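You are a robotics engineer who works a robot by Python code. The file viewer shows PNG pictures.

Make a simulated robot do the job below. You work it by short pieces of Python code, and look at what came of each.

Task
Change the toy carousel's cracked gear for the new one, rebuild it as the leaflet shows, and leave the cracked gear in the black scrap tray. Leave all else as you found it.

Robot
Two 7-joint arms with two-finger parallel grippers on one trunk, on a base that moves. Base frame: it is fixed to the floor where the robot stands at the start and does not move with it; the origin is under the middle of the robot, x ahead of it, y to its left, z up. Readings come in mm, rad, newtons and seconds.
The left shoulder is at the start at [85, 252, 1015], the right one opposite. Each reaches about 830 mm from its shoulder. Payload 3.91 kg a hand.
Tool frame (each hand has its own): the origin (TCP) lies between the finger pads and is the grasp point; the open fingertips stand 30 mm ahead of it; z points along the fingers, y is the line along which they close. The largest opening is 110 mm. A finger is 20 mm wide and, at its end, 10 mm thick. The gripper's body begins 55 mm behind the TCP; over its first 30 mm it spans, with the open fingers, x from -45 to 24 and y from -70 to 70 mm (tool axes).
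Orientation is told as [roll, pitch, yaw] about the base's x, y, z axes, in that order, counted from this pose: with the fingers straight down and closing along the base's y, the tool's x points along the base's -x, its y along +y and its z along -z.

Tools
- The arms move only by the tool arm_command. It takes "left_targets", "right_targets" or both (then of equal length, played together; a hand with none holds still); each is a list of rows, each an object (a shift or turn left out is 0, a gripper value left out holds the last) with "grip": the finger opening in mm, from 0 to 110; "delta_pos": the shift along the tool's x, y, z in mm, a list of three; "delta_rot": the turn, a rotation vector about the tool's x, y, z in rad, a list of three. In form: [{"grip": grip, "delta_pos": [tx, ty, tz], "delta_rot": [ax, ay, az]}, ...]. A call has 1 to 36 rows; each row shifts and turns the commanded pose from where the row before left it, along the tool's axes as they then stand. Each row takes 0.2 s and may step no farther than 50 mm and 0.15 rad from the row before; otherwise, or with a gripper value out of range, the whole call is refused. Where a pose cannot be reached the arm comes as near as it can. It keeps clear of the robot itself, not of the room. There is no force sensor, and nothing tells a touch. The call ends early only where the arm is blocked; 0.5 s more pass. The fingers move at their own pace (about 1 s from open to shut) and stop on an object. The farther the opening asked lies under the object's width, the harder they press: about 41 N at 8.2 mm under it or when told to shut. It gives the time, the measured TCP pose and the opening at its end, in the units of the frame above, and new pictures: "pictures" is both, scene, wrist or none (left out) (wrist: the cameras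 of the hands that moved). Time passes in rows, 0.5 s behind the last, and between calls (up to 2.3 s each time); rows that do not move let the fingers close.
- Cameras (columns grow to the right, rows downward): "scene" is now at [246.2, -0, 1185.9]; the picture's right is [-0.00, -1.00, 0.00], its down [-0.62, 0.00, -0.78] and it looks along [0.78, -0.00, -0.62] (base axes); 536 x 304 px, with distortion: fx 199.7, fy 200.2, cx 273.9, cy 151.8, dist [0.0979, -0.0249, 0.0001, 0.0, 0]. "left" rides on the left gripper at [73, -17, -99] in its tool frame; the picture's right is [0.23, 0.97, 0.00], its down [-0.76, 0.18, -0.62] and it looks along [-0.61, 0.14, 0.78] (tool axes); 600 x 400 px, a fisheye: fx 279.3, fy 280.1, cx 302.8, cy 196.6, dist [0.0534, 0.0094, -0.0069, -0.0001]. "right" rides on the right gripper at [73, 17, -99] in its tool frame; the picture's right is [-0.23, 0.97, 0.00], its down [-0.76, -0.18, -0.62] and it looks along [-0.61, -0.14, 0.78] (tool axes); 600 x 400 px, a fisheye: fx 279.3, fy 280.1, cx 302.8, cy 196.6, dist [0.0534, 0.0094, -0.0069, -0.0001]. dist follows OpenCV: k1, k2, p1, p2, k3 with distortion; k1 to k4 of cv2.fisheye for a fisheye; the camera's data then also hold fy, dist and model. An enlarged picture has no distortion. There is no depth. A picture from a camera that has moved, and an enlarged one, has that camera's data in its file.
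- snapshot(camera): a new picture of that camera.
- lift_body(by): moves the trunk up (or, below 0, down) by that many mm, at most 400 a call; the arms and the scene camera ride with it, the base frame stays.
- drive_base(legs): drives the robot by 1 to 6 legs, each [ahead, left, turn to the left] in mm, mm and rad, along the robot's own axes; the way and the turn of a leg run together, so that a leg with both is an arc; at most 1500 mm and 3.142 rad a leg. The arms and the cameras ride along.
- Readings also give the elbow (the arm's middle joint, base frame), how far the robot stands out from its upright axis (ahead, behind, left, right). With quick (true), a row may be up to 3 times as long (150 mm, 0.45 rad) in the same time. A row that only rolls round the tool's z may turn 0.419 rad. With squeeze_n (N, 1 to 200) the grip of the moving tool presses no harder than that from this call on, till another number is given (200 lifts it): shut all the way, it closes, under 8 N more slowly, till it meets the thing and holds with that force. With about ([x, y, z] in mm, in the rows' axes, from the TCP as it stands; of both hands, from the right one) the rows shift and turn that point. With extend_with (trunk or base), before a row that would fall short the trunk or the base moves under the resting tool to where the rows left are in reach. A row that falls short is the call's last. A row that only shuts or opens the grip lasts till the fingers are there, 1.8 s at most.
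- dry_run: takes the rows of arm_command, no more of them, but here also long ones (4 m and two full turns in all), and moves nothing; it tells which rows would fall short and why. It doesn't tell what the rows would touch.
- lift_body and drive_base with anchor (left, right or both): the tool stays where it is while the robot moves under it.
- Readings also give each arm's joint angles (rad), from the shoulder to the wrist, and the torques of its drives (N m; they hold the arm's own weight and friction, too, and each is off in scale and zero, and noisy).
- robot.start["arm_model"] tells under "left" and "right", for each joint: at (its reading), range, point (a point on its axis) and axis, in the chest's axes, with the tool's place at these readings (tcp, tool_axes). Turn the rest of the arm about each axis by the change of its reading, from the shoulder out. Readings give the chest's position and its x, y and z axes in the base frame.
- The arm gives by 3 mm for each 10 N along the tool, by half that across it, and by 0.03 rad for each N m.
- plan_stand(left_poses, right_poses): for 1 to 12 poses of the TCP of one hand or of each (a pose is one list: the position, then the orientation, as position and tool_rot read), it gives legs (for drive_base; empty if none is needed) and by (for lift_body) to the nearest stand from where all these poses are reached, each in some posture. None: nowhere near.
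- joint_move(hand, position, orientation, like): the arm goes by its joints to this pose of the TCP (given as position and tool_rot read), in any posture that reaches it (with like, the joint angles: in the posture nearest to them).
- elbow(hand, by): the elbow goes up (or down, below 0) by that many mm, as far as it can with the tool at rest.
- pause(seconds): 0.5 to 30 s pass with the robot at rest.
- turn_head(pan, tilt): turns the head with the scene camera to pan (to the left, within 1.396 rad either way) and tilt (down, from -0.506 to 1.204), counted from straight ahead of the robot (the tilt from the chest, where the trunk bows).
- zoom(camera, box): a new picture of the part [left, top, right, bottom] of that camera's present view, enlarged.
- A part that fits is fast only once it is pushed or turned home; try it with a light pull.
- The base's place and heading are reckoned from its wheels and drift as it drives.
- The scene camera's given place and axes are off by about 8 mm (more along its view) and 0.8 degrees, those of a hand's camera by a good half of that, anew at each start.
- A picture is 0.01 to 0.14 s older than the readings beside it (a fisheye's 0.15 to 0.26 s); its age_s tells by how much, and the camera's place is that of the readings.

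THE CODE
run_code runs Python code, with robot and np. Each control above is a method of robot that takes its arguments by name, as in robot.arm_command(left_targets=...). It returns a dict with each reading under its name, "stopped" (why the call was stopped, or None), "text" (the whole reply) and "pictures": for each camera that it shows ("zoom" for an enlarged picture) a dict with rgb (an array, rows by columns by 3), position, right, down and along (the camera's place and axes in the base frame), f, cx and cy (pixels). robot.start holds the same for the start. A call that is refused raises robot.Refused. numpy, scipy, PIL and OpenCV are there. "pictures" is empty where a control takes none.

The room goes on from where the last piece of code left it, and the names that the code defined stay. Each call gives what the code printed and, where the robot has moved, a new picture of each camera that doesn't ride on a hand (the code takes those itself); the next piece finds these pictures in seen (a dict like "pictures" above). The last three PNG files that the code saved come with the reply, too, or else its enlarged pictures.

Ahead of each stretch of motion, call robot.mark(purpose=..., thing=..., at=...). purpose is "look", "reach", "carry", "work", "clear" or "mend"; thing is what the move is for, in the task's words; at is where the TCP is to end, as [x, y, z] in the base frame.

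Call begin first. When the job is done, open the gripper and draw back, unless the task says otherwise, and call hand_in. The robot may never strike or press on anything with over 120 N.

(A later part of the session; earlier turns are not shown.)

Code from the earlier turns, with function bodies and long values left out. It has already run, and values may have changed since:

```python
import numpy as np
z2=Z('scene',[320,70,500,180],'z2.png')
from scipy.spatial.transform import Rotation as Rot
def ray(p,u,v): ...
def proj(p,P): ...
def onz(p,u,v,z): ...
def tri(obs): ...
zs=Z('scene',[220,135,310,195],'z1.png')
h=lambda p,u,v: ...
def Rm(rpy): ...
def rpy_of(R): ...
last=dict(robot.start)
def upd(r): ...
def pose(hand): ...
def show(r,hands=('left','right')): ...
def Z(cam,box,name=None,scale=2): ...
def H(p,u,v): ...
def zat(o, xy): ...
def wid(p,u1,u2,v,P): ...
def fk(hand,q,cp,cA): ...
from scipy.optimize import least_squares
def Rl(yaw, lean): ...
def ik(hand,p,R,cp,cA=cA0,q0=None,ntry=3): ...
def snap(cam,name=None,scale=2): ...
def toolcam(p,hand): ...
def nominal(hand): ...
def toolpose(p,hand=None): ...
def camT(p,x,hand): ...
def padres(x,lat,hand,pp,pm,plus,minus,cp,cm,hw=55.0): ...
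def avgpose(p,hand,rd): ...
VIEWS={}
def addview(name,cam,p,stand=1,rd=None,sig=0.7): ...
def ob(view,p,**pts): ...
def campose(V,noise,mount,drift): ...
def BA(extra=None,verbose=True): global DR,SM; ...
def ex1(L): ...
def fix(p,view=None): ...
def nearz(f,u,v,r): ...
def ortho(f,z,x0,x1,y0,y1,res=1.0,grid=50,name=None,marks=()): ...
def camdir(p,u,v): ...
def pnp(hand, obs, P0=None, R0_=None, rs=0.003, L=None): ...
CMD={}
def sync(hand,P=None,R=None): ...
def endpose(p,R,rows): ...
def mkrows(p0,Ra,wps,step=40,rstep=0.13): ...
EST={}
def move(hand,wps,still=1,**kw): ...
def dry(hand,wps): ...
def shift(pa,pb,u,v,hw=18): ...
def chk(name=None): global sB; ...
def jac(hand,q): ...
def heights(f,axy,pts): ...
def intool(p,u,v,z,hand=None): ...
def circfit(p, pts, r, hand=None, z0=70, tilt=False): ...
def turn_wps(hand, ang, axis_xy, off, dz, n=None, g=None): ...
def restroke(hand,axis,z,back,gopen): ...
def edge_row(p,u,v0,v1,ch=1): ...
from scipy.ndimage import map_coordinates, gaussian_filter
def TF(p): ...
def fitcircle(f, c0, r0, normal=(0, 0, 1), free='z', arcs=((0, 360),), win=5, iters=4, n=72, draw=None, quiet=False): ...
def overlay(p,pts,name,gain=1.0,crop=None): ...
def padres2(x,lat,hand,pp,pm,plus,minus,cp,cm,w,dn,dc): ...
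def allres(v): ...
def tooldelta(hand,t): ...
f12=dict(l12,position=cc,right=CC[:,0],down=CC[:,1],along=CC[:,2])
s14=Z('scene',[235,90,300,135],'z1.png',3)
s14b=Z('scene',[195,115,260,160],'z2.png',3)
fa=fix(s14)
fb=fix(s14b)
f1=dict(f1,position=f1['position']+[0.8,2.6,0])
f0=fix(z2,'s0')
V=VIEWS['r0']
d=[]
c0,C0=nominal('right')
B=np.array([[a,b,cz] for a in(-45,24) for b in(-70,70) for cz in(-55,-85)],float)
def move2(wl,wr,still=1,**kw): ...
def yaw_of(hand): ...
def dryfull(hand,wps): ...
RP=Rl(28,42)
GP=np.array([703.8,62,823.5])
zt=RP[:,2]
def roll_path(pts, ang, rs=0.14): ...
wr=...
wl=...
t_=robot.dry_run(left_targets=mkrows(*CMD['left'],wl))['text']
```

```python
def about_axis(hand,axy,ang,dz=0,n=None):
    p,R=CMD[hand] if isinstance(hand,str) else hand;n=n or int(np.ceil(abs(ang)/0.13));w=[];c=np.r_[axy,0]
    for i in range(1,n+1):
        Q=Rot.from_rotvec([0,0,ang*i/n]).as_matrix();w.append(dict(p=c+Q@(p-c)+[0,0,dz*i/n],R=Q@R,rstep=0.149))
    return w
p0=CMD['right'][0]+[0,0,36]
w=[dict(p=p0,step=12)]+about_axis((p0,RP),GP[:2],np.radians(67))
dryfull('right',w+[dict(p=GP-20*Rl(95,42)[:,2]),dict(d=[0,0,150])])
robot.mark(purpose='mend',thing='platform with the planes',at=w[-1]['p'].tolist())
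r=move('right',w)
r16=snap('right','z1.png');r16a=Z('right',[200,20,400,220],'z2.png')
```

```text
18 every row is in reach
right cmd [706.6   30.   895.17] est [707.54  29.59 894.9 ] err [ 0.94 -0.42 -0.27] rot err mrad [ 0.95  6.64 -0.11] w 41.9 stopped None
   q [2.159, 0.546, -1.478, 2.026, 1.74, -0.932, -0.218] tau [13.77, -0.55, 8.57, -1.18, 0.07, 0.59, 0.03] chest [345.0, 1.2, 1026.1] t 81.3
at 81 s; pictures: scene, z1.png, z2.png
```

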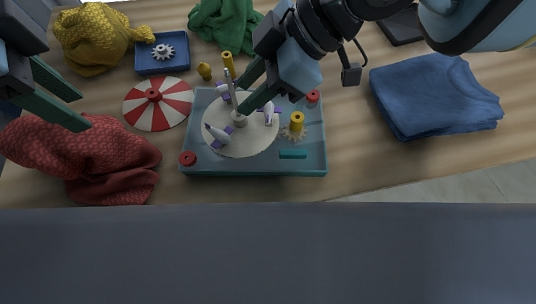

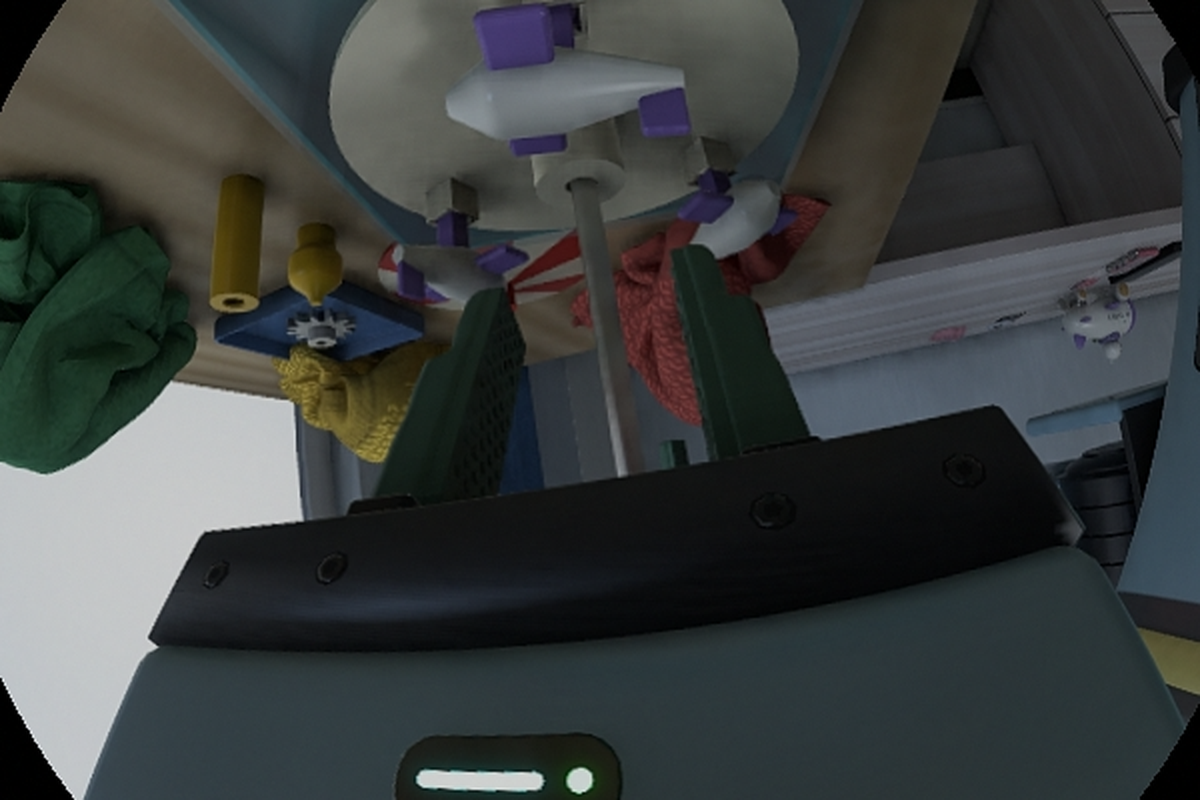

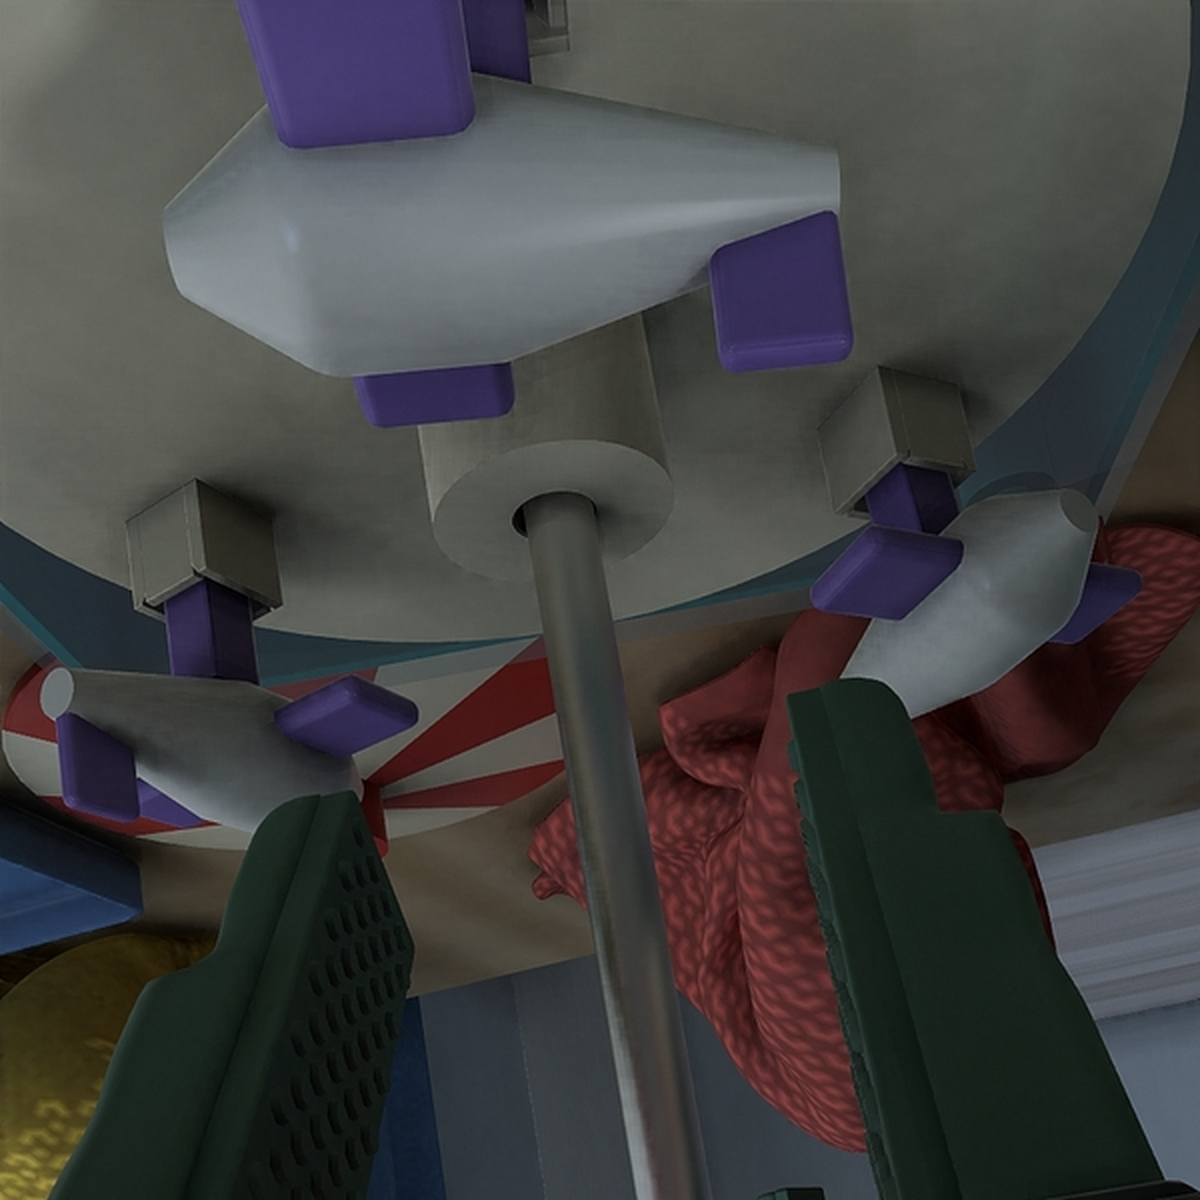

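```python
s16b=Z('scene',[195,115,260,160],'z1.png',3)
fr=fix(r16a);d=[]
c0=onz(*H(fr,554,511),830.6);print(c0)
c,_=fitcircle(fr,c0,14,free='z',win=4,draw=d,arcs=((150,390),))
c,_=fitcircle(fr,c,14,free='z',win=2,draw=d,arcs=((150,390),))
r16b=Z('right',[150,0,420,135]);fr2=fix(r16b);d2=[]
c2,_=fitcircle(fr2,c-[0,0,24],75,win=8,draw=d2,iters=6)
overlay(r16a,d,'z2.png',1.5);overlay(r16b,d2,'z3.png',1.5)
chk()
```

```text
[704.21  60.25 830.6 ]
circle [704.4   61.95 830.16] r 14 median res px 0.13
circle [704.4   62.   830.13] r 14 median res px 0.17
circle [704.32  61.62 805.35] r 75 median res px 0.22
{'cloth': [0.95, 12.62, 0.81], 'nutA': [-3.68, -1.36, 0.97], 'nutB': [-1.98, -0.91, 0.87], 'knob': [-2.38, -1.14, 0.99], 'NR': [-2.63, -0.38, 0.99], 'NL': [-3.66, -1.31, 0.99]}
at 81 s; pictures: z1.png, z2.png, z3.png
```

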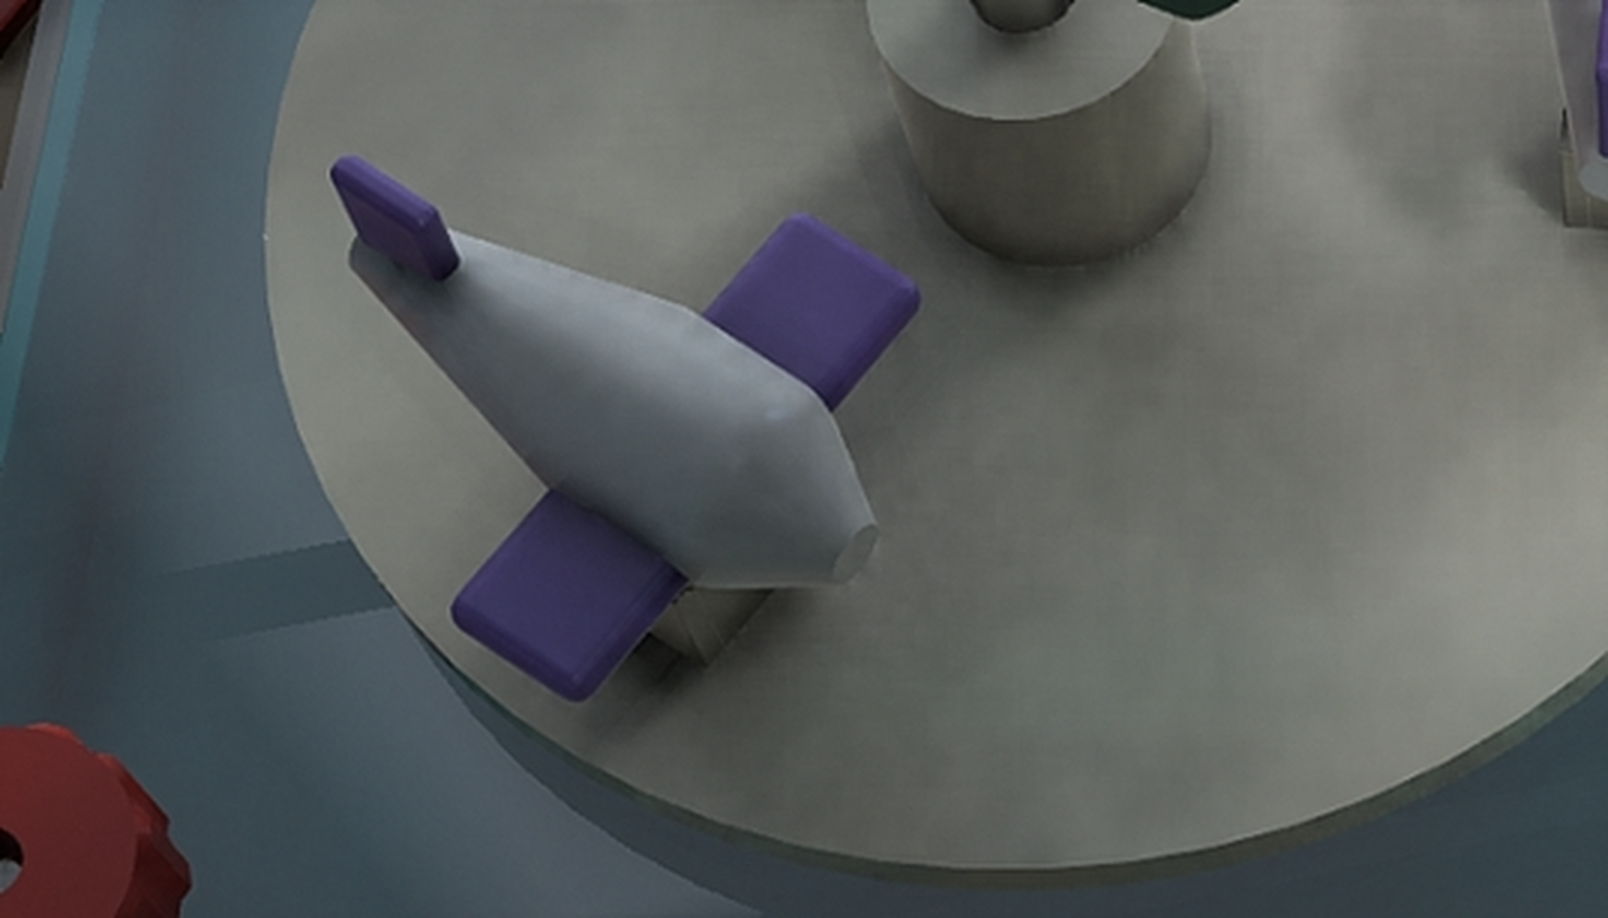

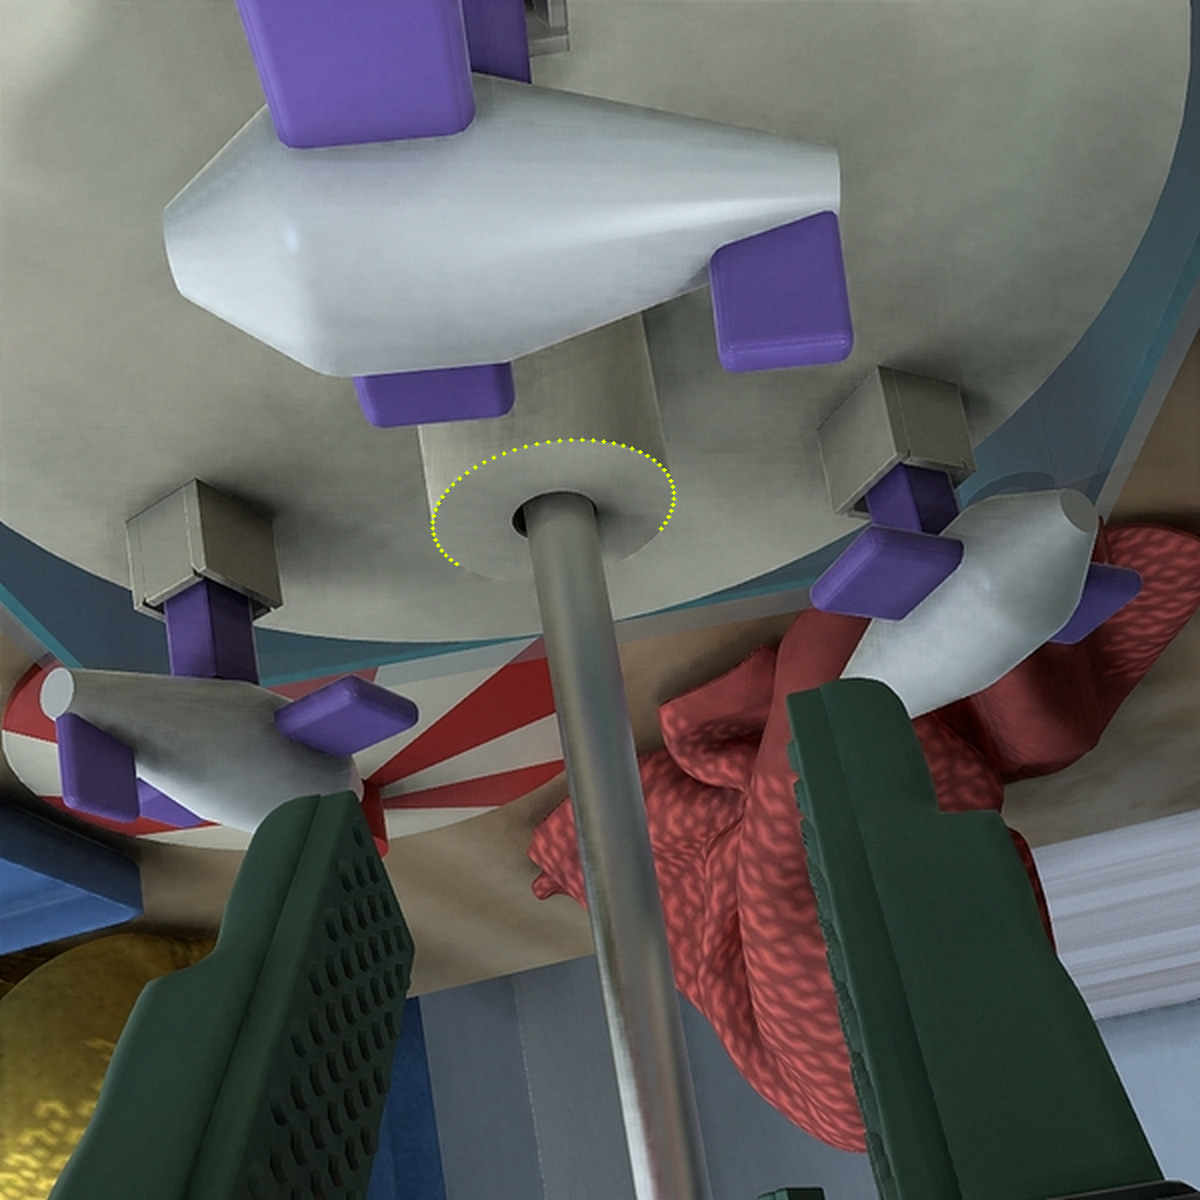

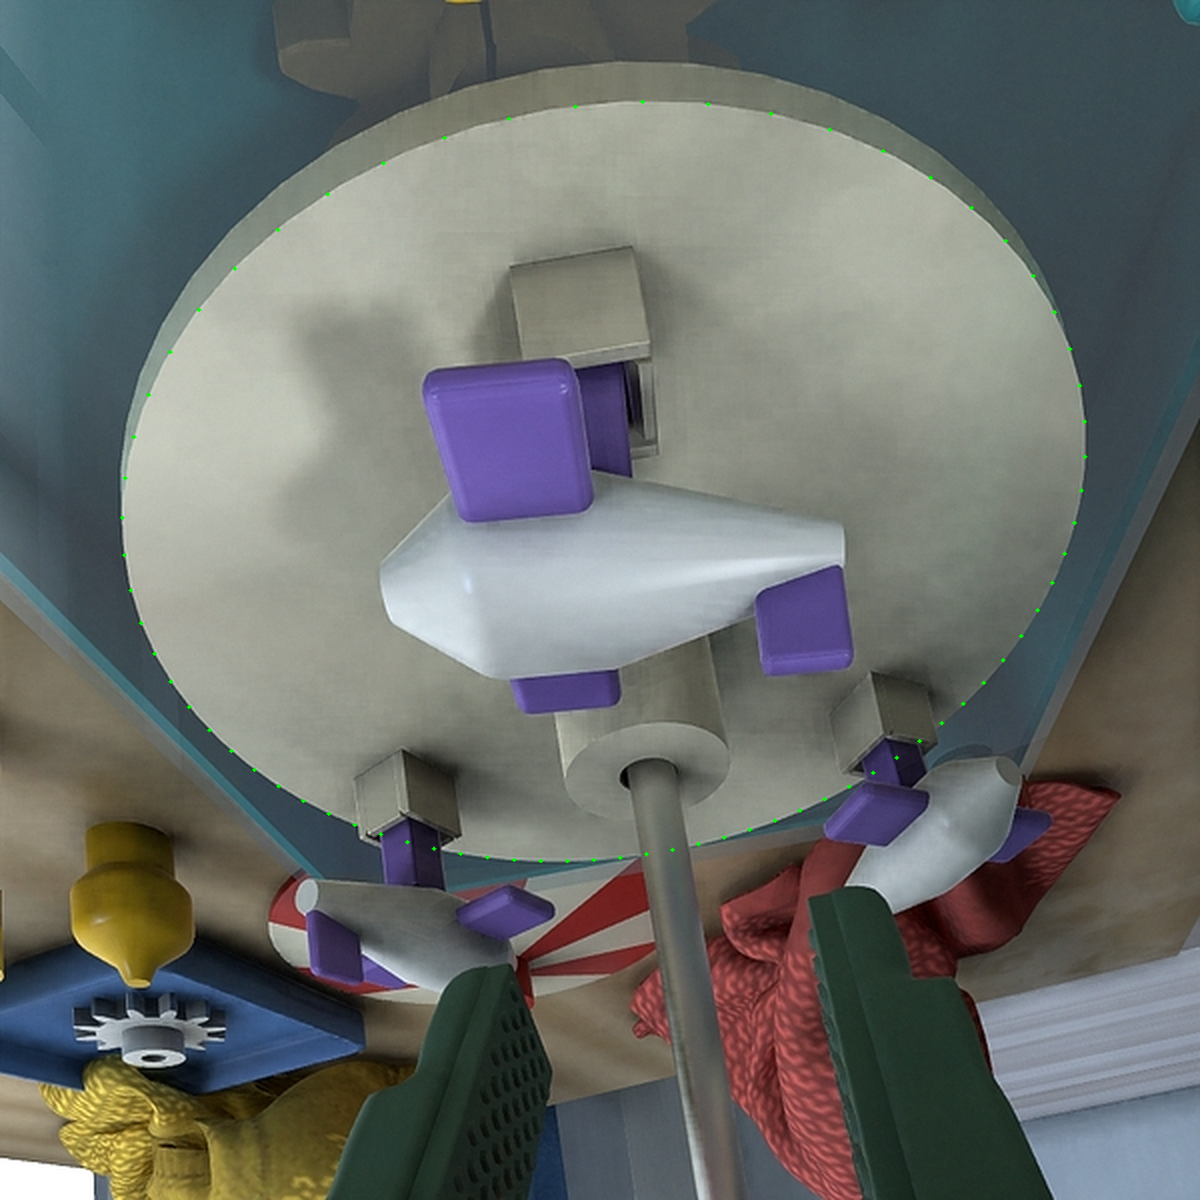

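```python
sync('right',*EST['right']);RP=Rl(94,42);zt=RP[:,2];GP=np.array([704.4,62.0,823.2])
robot.mark(purpose='reach',thing='platform with the planes',at=(GP-20*zt).tolist())
r=move('right',[dict(p=GP-46*zt+[0,0,10],R=RP,g=37,step=15),dict(p=GP-38*zt,step=12),dict(p=GP-20*zt,step=7)])
r17=Z('right',[150,0,430,215]);fr=fix(r17);d=[]
c2,_=fitcircle(fr,[704.3,61.7,805.3],75,win=8,draw=d,iters=6)
overlay(r17,d,'z1.png',1.5)
P,R=EST['right'];print('axis point rel',c2-(P+20*R[:,2]))
s17=Z('scene',[205,85,295,150],'z2.png',3)
```

```text
right cmd [705.33  48.65 838.06] est [704.46  50.88 837.36] err [-0.87  2.23 -0.71] rot err mrad [-0.5  -3.87  4.53] w 36.9 stopped None
   q [2.084, 0.49, -1.573, 2.009, 1.58, -0.838, -0.166] tau [14.12, 0.33, 8.8, -0.27, 0.06, 0.59, 0.06] chest [345.0, 1.3, 1025.6] t 83.0
circle [704.51  61.05 804.96] r 75 median res px 0.06
axis point rel [  0.99  -3.16 -17.52]
at 83 s; pictures: scene, z1.png, z2.png
```

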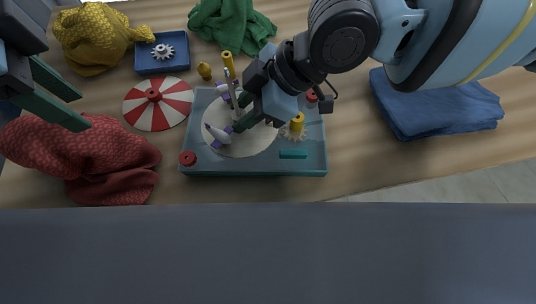

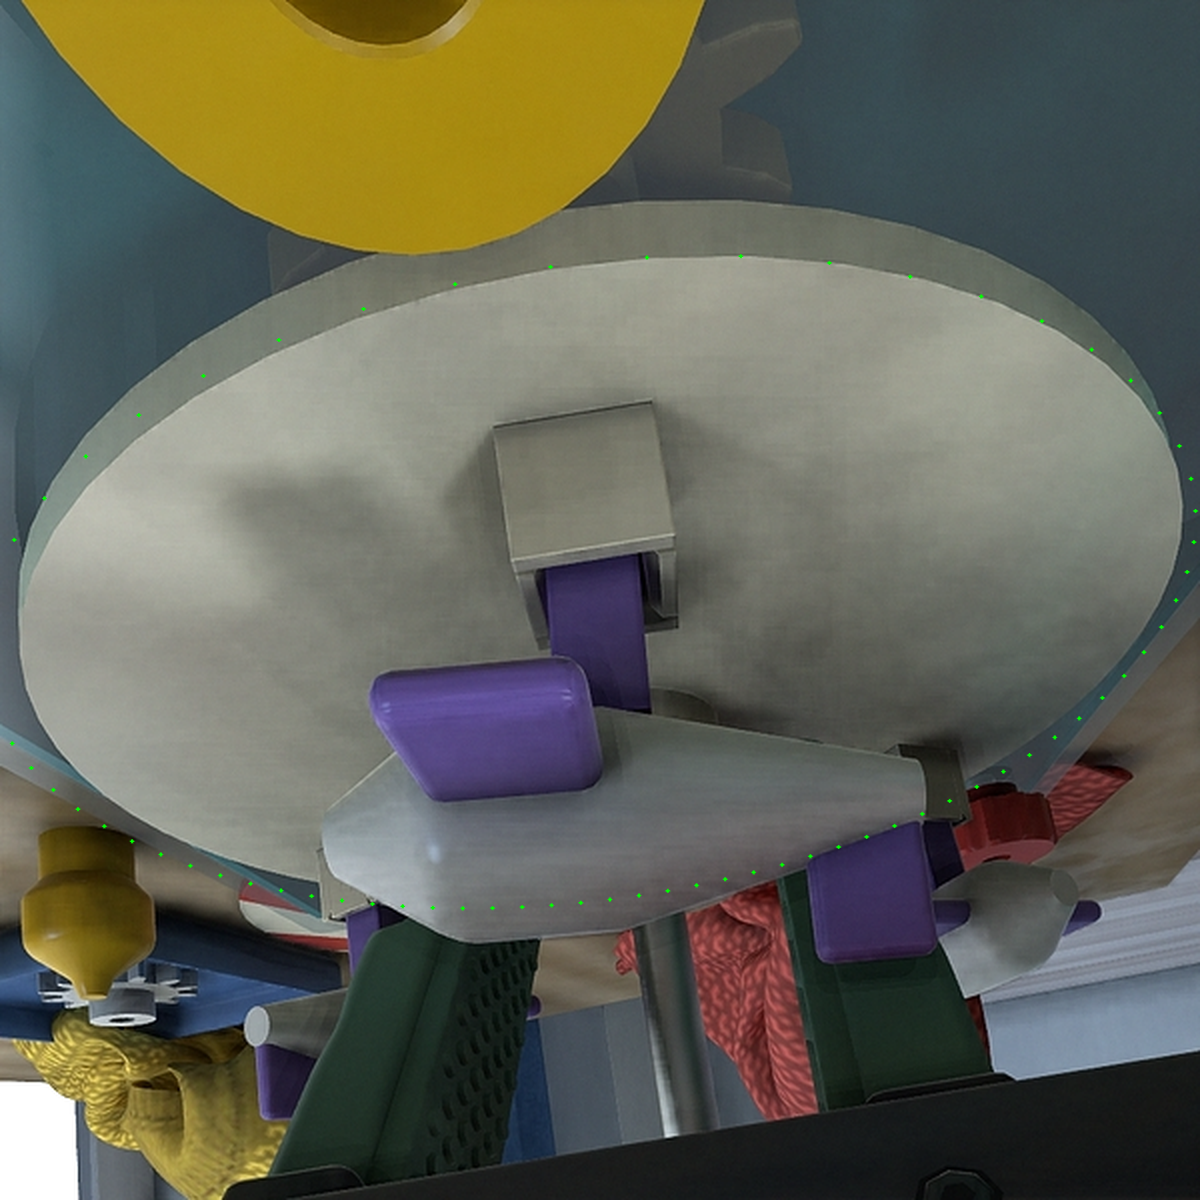

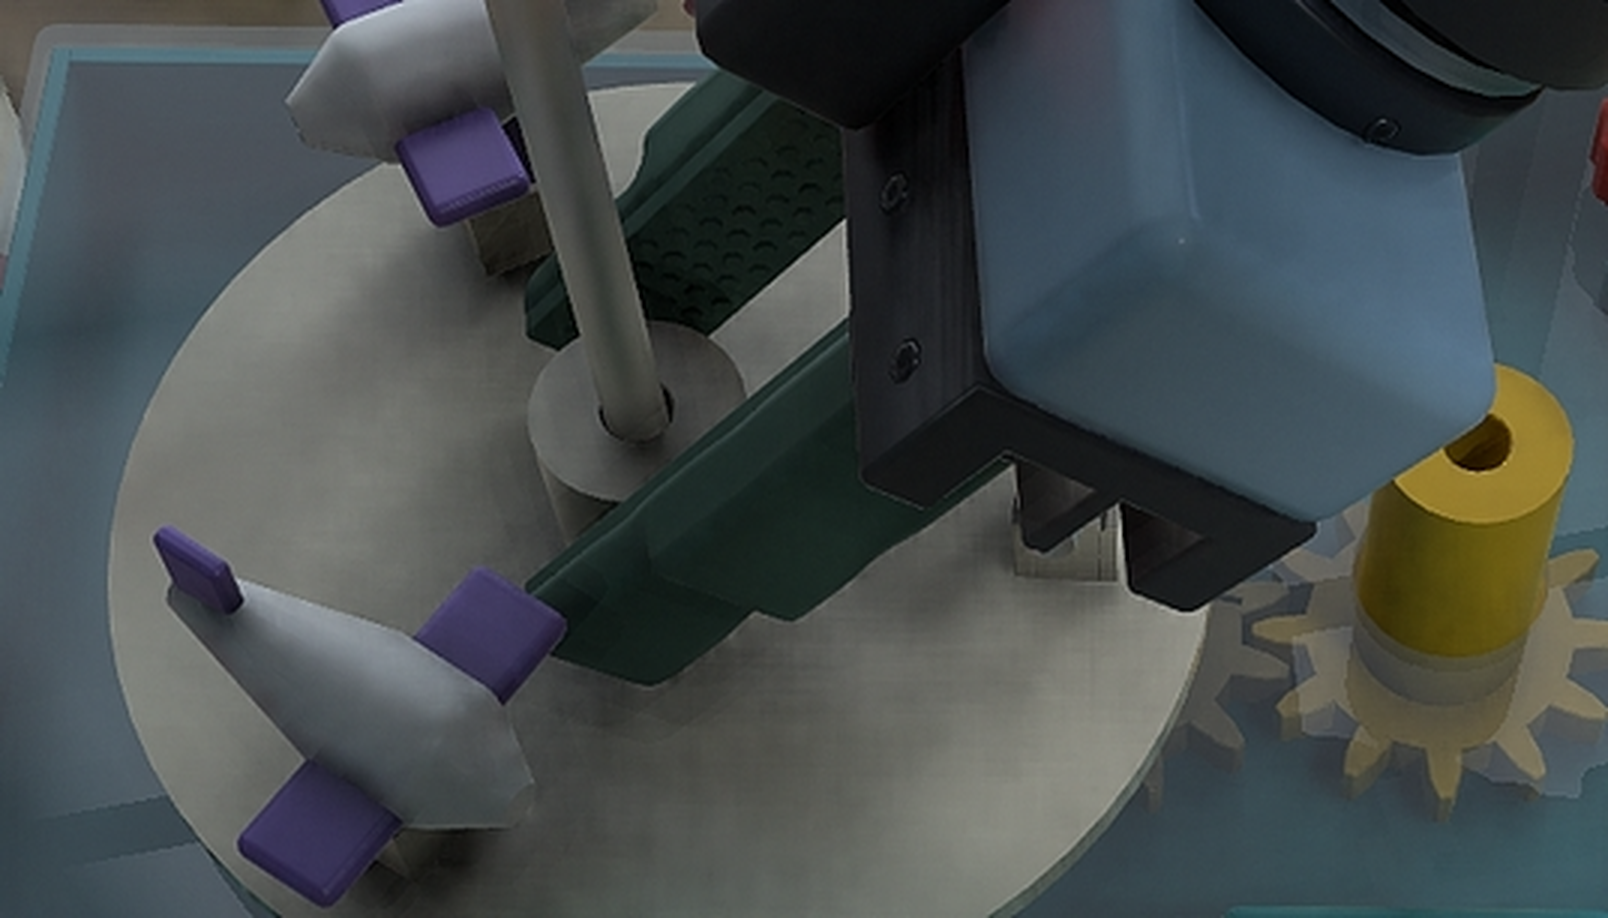

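```python
def coarse(f,c0,r,normal=(0,0,1),rng=(5,5,5),st=0.7,arcs=((0,360),),n=60,sg=1.5):
    nrm=np.array(normal,float);nrm/=np.linalg.norm(nrm);e1=np.cross([0,1,0],nrm);e1/=np.linalg.norm(e1);e2=np.cross(nrm,e1)
    im=gaussian_filter(f['rgb'].astype(float),(sg,sg,0));gy,gx=np.gradient(im,axis=(0,1))
    an=np.radians(np.concatenate([np.arange(a,b,360/n) for a,b in arcs]));U=np.outer(np.cos(an),e1)+np.outer(np.sin(an),e2);c0=np.array(c0,float)
    uv=proj(f,c0+r*U);tg=proj(f,c0+r*(np.outer(np.cos(an+.01),e1)+np.outer(np.sin(an+.01),e2)))-uv;nn=np.stack([tg[:,1],-tg[:,0]],1);nn/=np.linalg.norm(nn,axis=1)[:,None]
    G=np.stack(np.meshgrid(*[np.arange(-q,q+1e-6,st) if q else np.zeros(1) for q in rng],indexing='ij'),-1).reshape(-1,3);Cs=c0+G@np.stack([e1,e2,nrm])
    uv=proj(f,(Cs[:,None]+r*U[None]).reshape(-1,3)).reshape(len(Cs),-1,2);ui=np.round(uv).astype(int);ok=(ui[...,0]>=0)&(ui[...,0]<im.shape[1])&(ui[...,1]>=0)&(ui[...,1]<im.shape[0]);ui[~ok]=0
    g=np.linalg.norm(gx[ui[...,1],ui[...,0]]*nn[None,:,0,None]+gy[ui[...,1],ui[...,0]]*nn[None,:,1,None],axis=-1)*ok
    return Cs[np.sqrt(g).sum(1).argmax()]
def circ(f,c0,r,rng=(5,5,5),st=0.5,name=None,gain=1.5,**kw):
    c=coarse(f,c0,r,kw.get('normal',(0,0,1)),rng,st,kw.get('arcs',((0,360),)));d=[]
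    c,rr=fitcircle(f,c,r,win=3,draw=d,**kw)
    if name: overlay(f,d,name,gain)
    return c
c2=circ(fr,[704.3,61.7,804],75,rng=(6,6,5),name='z1.png')
print('axis point rel',c2-(P+20*R[:,2]))
```

```text
circle [703.41  64.64 801.36] r 75 median res px 0.07
axis point rel [ -0.12   0.43 -21.12]
at 83 s; pictures: z1.png
```

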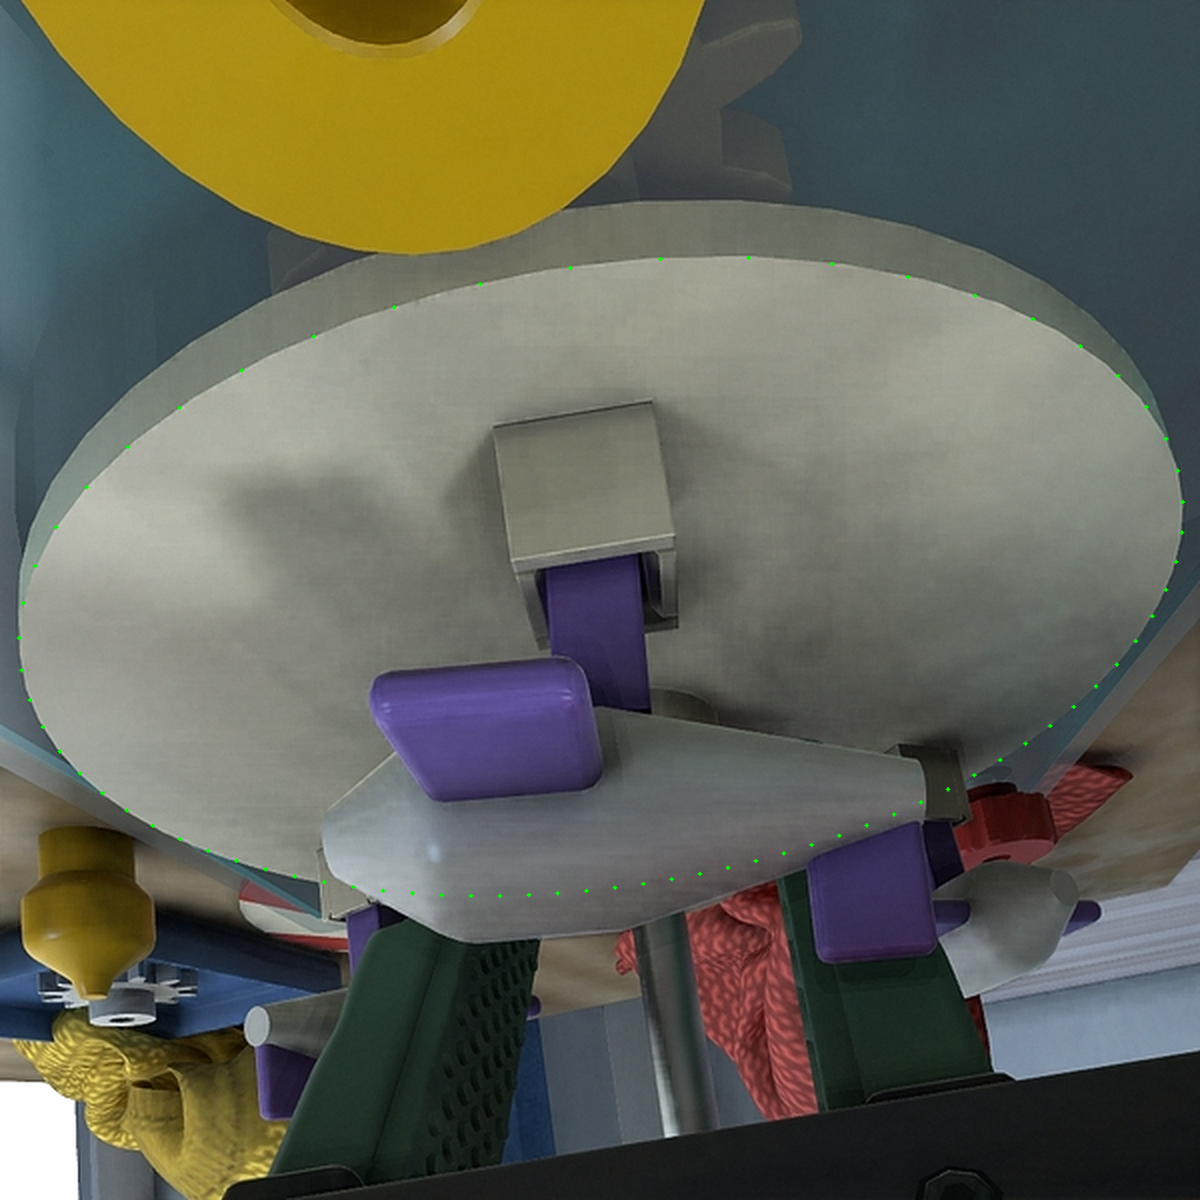

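```python
def fit5(f,c0,r,n0=(0,0,1),arcs=((0,360),),name=None,iters=8,win=6,n=120):
    im=gaussian_filter(f['rgb'].astype(float),(0.8,0.8,0));an=np.radians(np.concatenate([np.arange(a,b,360/n) for a,b in arcs]))
    n0=np.array(n0,float)/np.linalg.norm(n0);e1=np.cross([0,1,0],n0);e1/=np.linalg.norm(e1);e2=np.cross(n0,e1);B=np.stack([e1,e2,n0],1)
    def pts(x,da=0):
        Q=B@Rot.from_rotvec([x[3]/100,x[4]/100,0]).as_matrix();return x[:3]+r*np.stack([np.cos(an+da),np.sin(an+da),0*an],1)@Q.T
    x=np.r_[c0,0,0]
    for it in range(iters):
        uv=proj(f,pts(x));tg=proj(f,pts(x,.01))-uv;nn=np.stack([tg[:,1],-tg[:,0]],1);nn/=np.linalg.norm(nn,axis=1)[:,None]
        wn=max(win/(1.2**it),2);ts=np.arange(-wn,wn+.01,.25);S=uv[:,None]+ts[None,:,None]*nn[:,None]
        v=np.stack([map_coordinates(im[...,k],[S[...,1],S[...,0]],order=1,mode='nearest') for k in range(3)],-1)
        g=np.linalg.norm(v[:,4:]-v[:,:-4],axis=-1);i=g.argmax(1);E=uv+ts[i+2][:,None]*nn;wt=np.minimum(g.max(1)/np.median(g.max(1)),1)*((i>0)&(i<g.shape[1]-1))
        s=least_squares(lambda x:np.r_[wt*np.sum((proj(f,pts(x))-E)*nn,1),x[3:]*1e-2],x,loss='cauchy',f_scale=1.0 if it<4 else 0.5);x=s.x
    nr=(B@Rot.from_rotvec([x[3]/100,x[4]/100,0]).as_matrix())[:,2]
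    print('c',x[:3].round(2),'normal mrad',(nr*1000).round(1),'med',np.median(abs(s.fun)).round(2))
    if name: overlay(f,[proj(f,pts(x))],name,1.5)
    return x[:3],nr
fit5(fr2,[704.3,61.6,805.3],75)
fit5(fr,c2,75,name='z1.png',arcs=((125,415),))
f17=fix(s17);circ(f17,[704,62,806],75,rng=(4,4,4),name='z2.png',arcs=((30,230),))
print(toolpose(r17)[0],rpy_of(toolpose(r17)[1])*1000,last['right_position'],last['right_tool_rot'])
```

```text
c [704.31  61.65 805.38] normal mrad [   2.5   -1.9 1000. ] med 0.05
c [703.4   64.75 801.34] normal mrad [  -1.6   -2.  1000. ] med 0.05
circle [706.01  62.29 802.58] r 75 median res px 0.04
[704.52  50.56 837.41] [  -6.29 -733.5  1650.17] [704.4, 51.2, 837.3] [-0.004, -0.731, 1.647]
at 83 s; pictures: z1.png, z2.png
```

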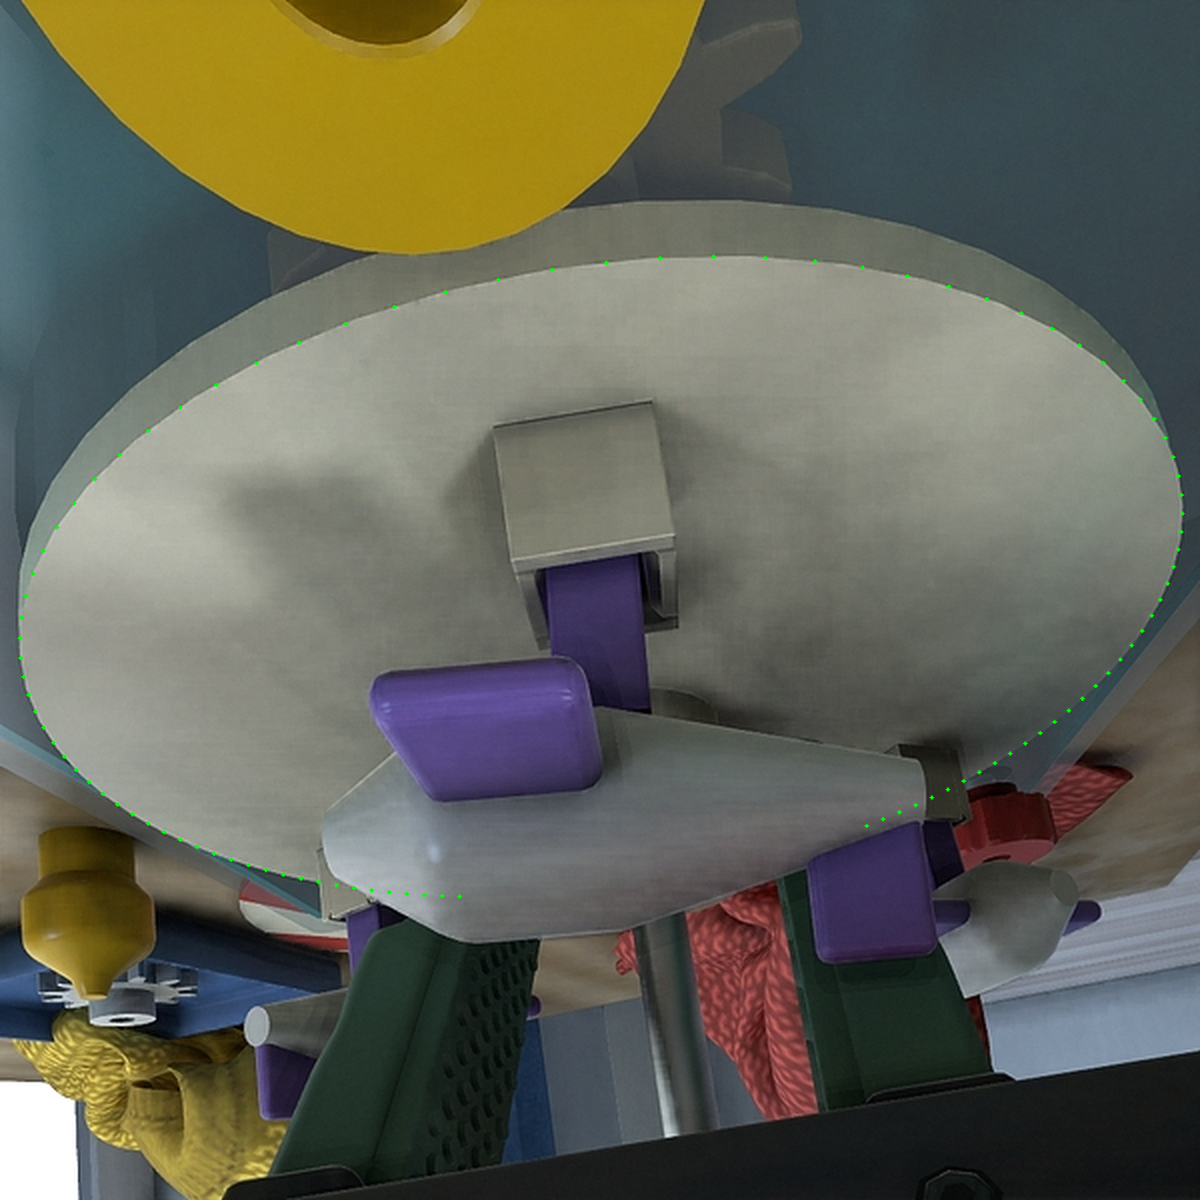

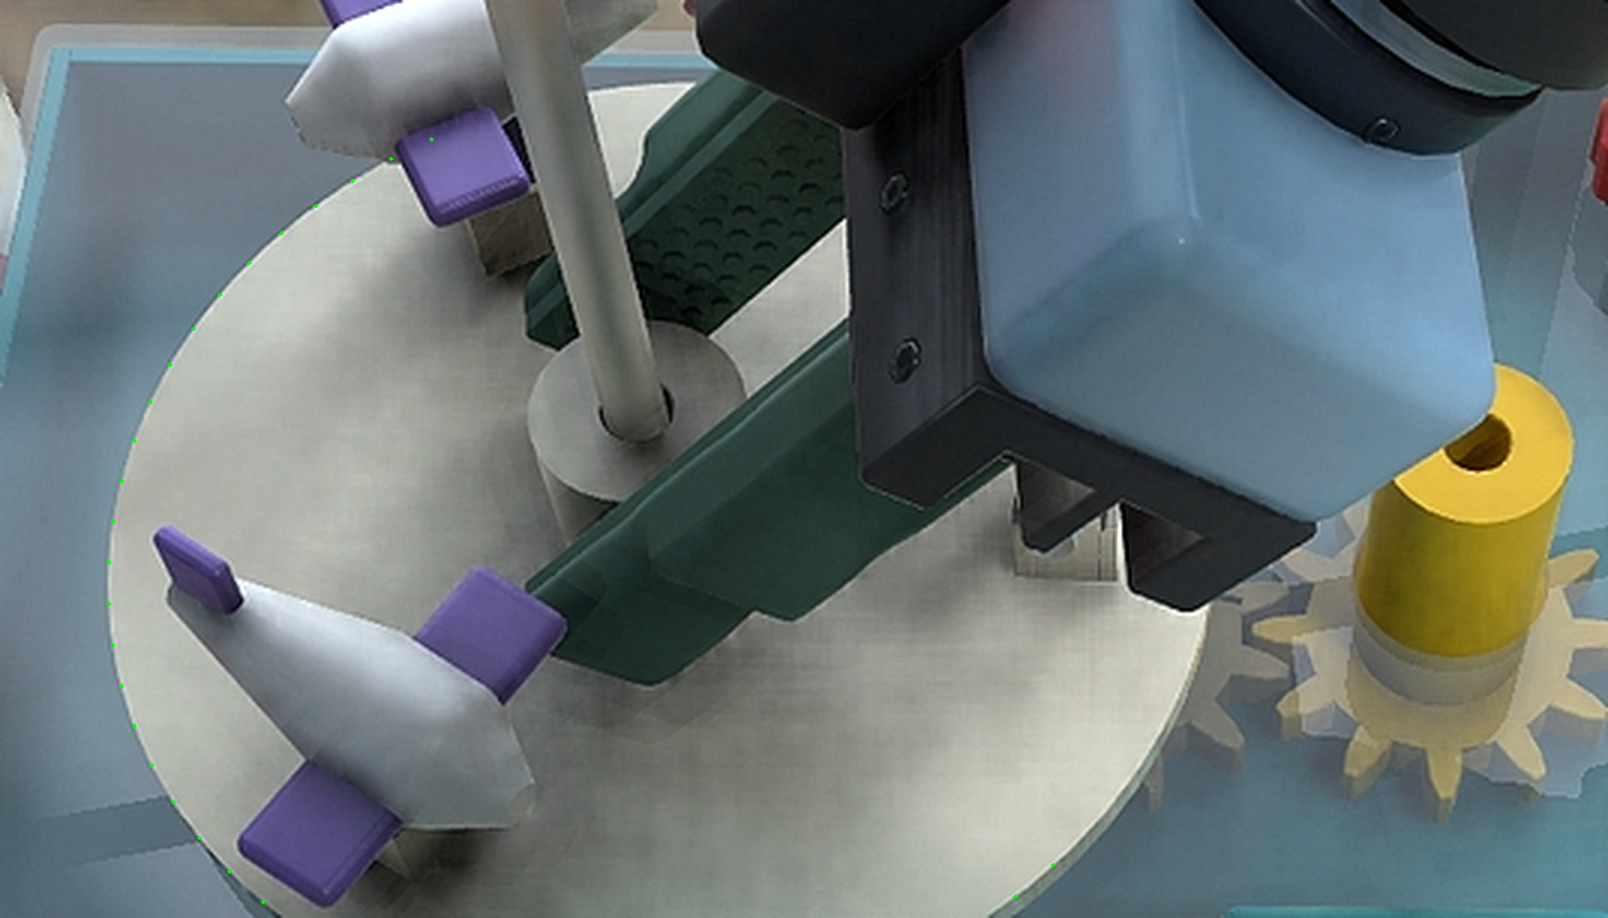

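```python
r=move('right',[dict(d=[0.7,-2.3,0.3])],still=2)
r18=Z('right',[150,0,430,215]);fr=fix(r18)
c2=circ(fr,[704.3,61.7,805],75,rng=(4,4,4),name='z1.png')
P,R=EST['right'];print('axis point rel',c2-(P+20*R[:,2]),'tool',R.T@(c2-P))
```

```text
right cmd [706.03  46.35 838.36] est [706.07  47.02 837.43] err [ 0.04  0.67 -0.94] rot err mrad [-0.78 -2.97  2.76] w 36.9 stopped None
   q [2.082, 0.499, -1.571, 2.012, 1.585, -0.841, -0.175] tau [13.85, -0.51, 8.41, -0.09, 0.1, 0.59, -0.01] chest [345.0, 1.2, 1025.6] t 83.7
circle [704.68  62.01 804.28] r 75 median res px 0.05
axis point rel [ -0.47   1.66 -18.27] tool [10.95  0.4  34.72]
at 84 s; pictures: scene, z1.png
```

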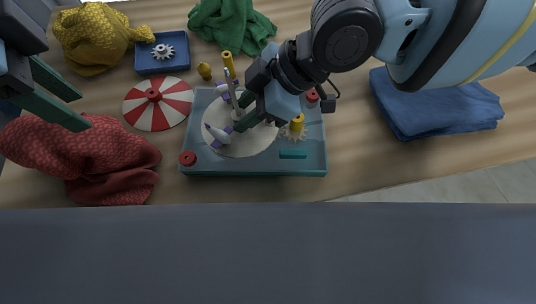

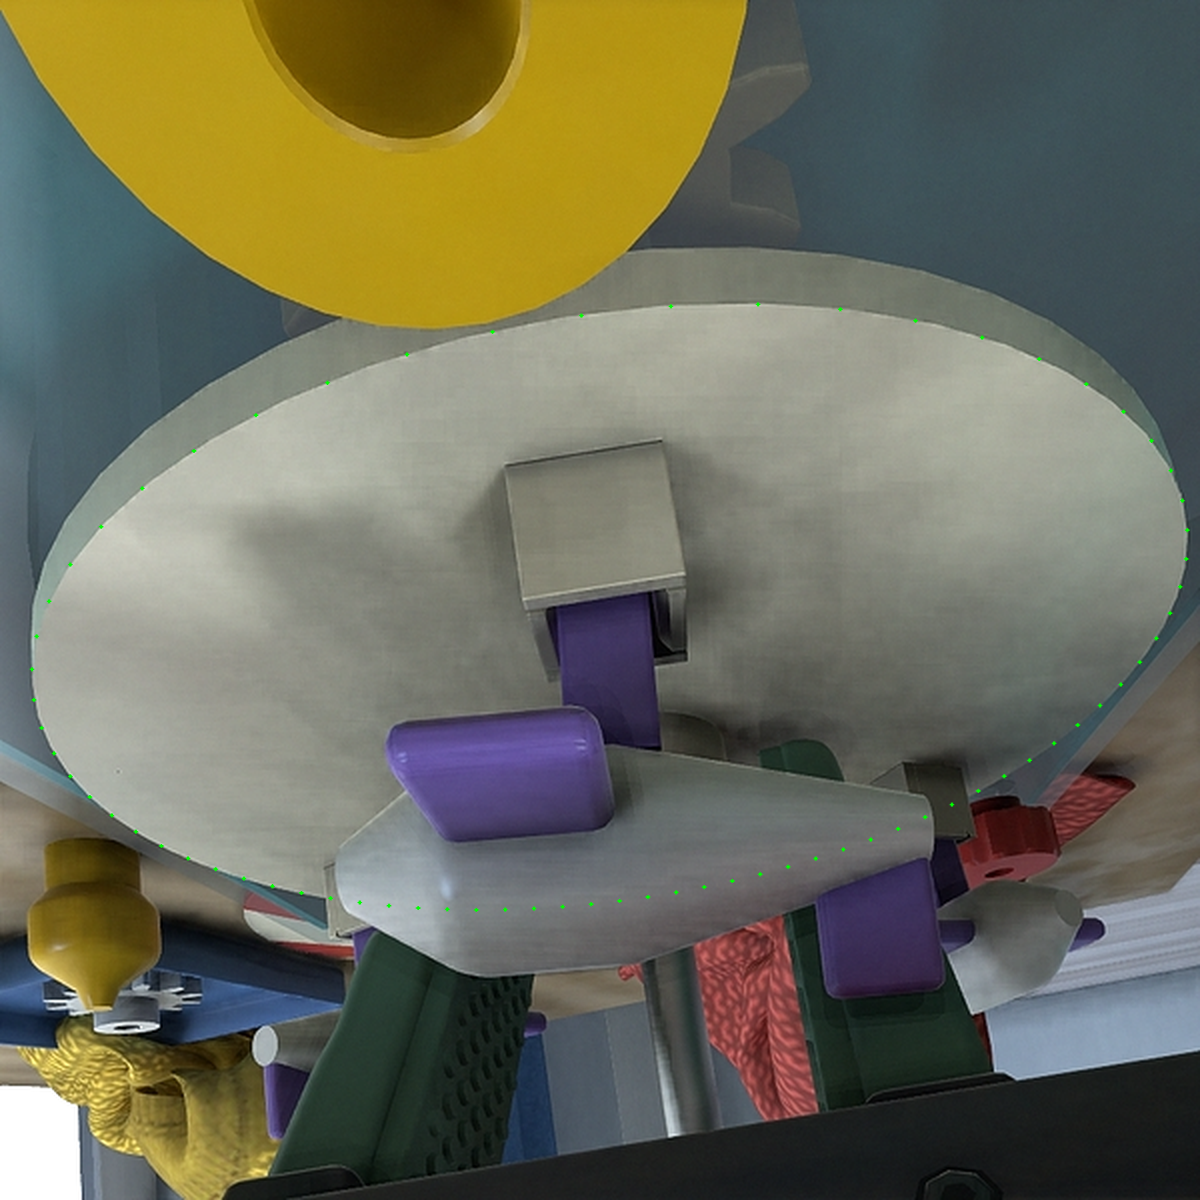

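```python
r=move('right',[dict(d=[-0.35,0.8,0]),dict(g=0)],still=0)
PLT_G=EST['right'][0].copy()
robot.mark(purpose='carry',thing='platform with the planes',at=[910,-150,797])
r=move('right',[dict(d=[0,0,10],n=3)],still=2)
r19=Z('right',[150,0,430,215]);fr=fix(r19)
c2,nr=fit5(fr,circ(fr,[704.3,61.7,815],75,rng=(4,4,4)),75,name='z1.png',arcs=((125,415),))
P,R=EST['right'];PLT_T=R.T@(c2-P);print('tool',PLT_T)
chk('z2.png')
```

```text
right cmd [705.68  47.15 838.36] est [706.09  48.36 837.72] err [ 0.4   1.21 -0.64] rot err mrad [-0.86 -3.03  2.22] w 26.0 stopped None
   q [2.084, 0.497, -1.571, 2.011, 1.585, -0.841, -0.173] tau [13.7, 0.13, 8.72, -0.5, 0.08, 0.73, 0.01] chest [345.0, 1.2, 1025.6] t 84.4
right cmd [705.68  47.15 848.36] est [705.83  47.8  848.41] err [0.15 0.65 0.05] rot err mrad [-1.29 -2.41  2.94] w 26.0 stopped None
   q [2.098, 0.497, -1.553, 2.014, 1.602, -0.857, -0.168] tau [14.38, 0.3, 9.29, -0.55, 0.18, 0.91, -0.09] chest [345.0, 1.2, 1025.6] t 85.5
circle [704.91  62.08 814.93] r 75 median res px 0.05
c [704.89  62.13 814.98] normal mrad [  -0.7   -2.1 1000. ] med 0.03
tool [11.65 -0.02 34.47]
{'cloth': [1.22, -1.23, 0.85], 'nutA': [-3.96, -1.39, 0.97], 'nutB': [-2.84, -0.49, 0.62], 'knob': [-1.98, -1.04, 0.89], 'NR': [-2.5, -0.44, 0.99], 'NL': [-3.8, -1.3, 0.99]}
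at 86 s; pictures: scene, z1.png, z2.png
```

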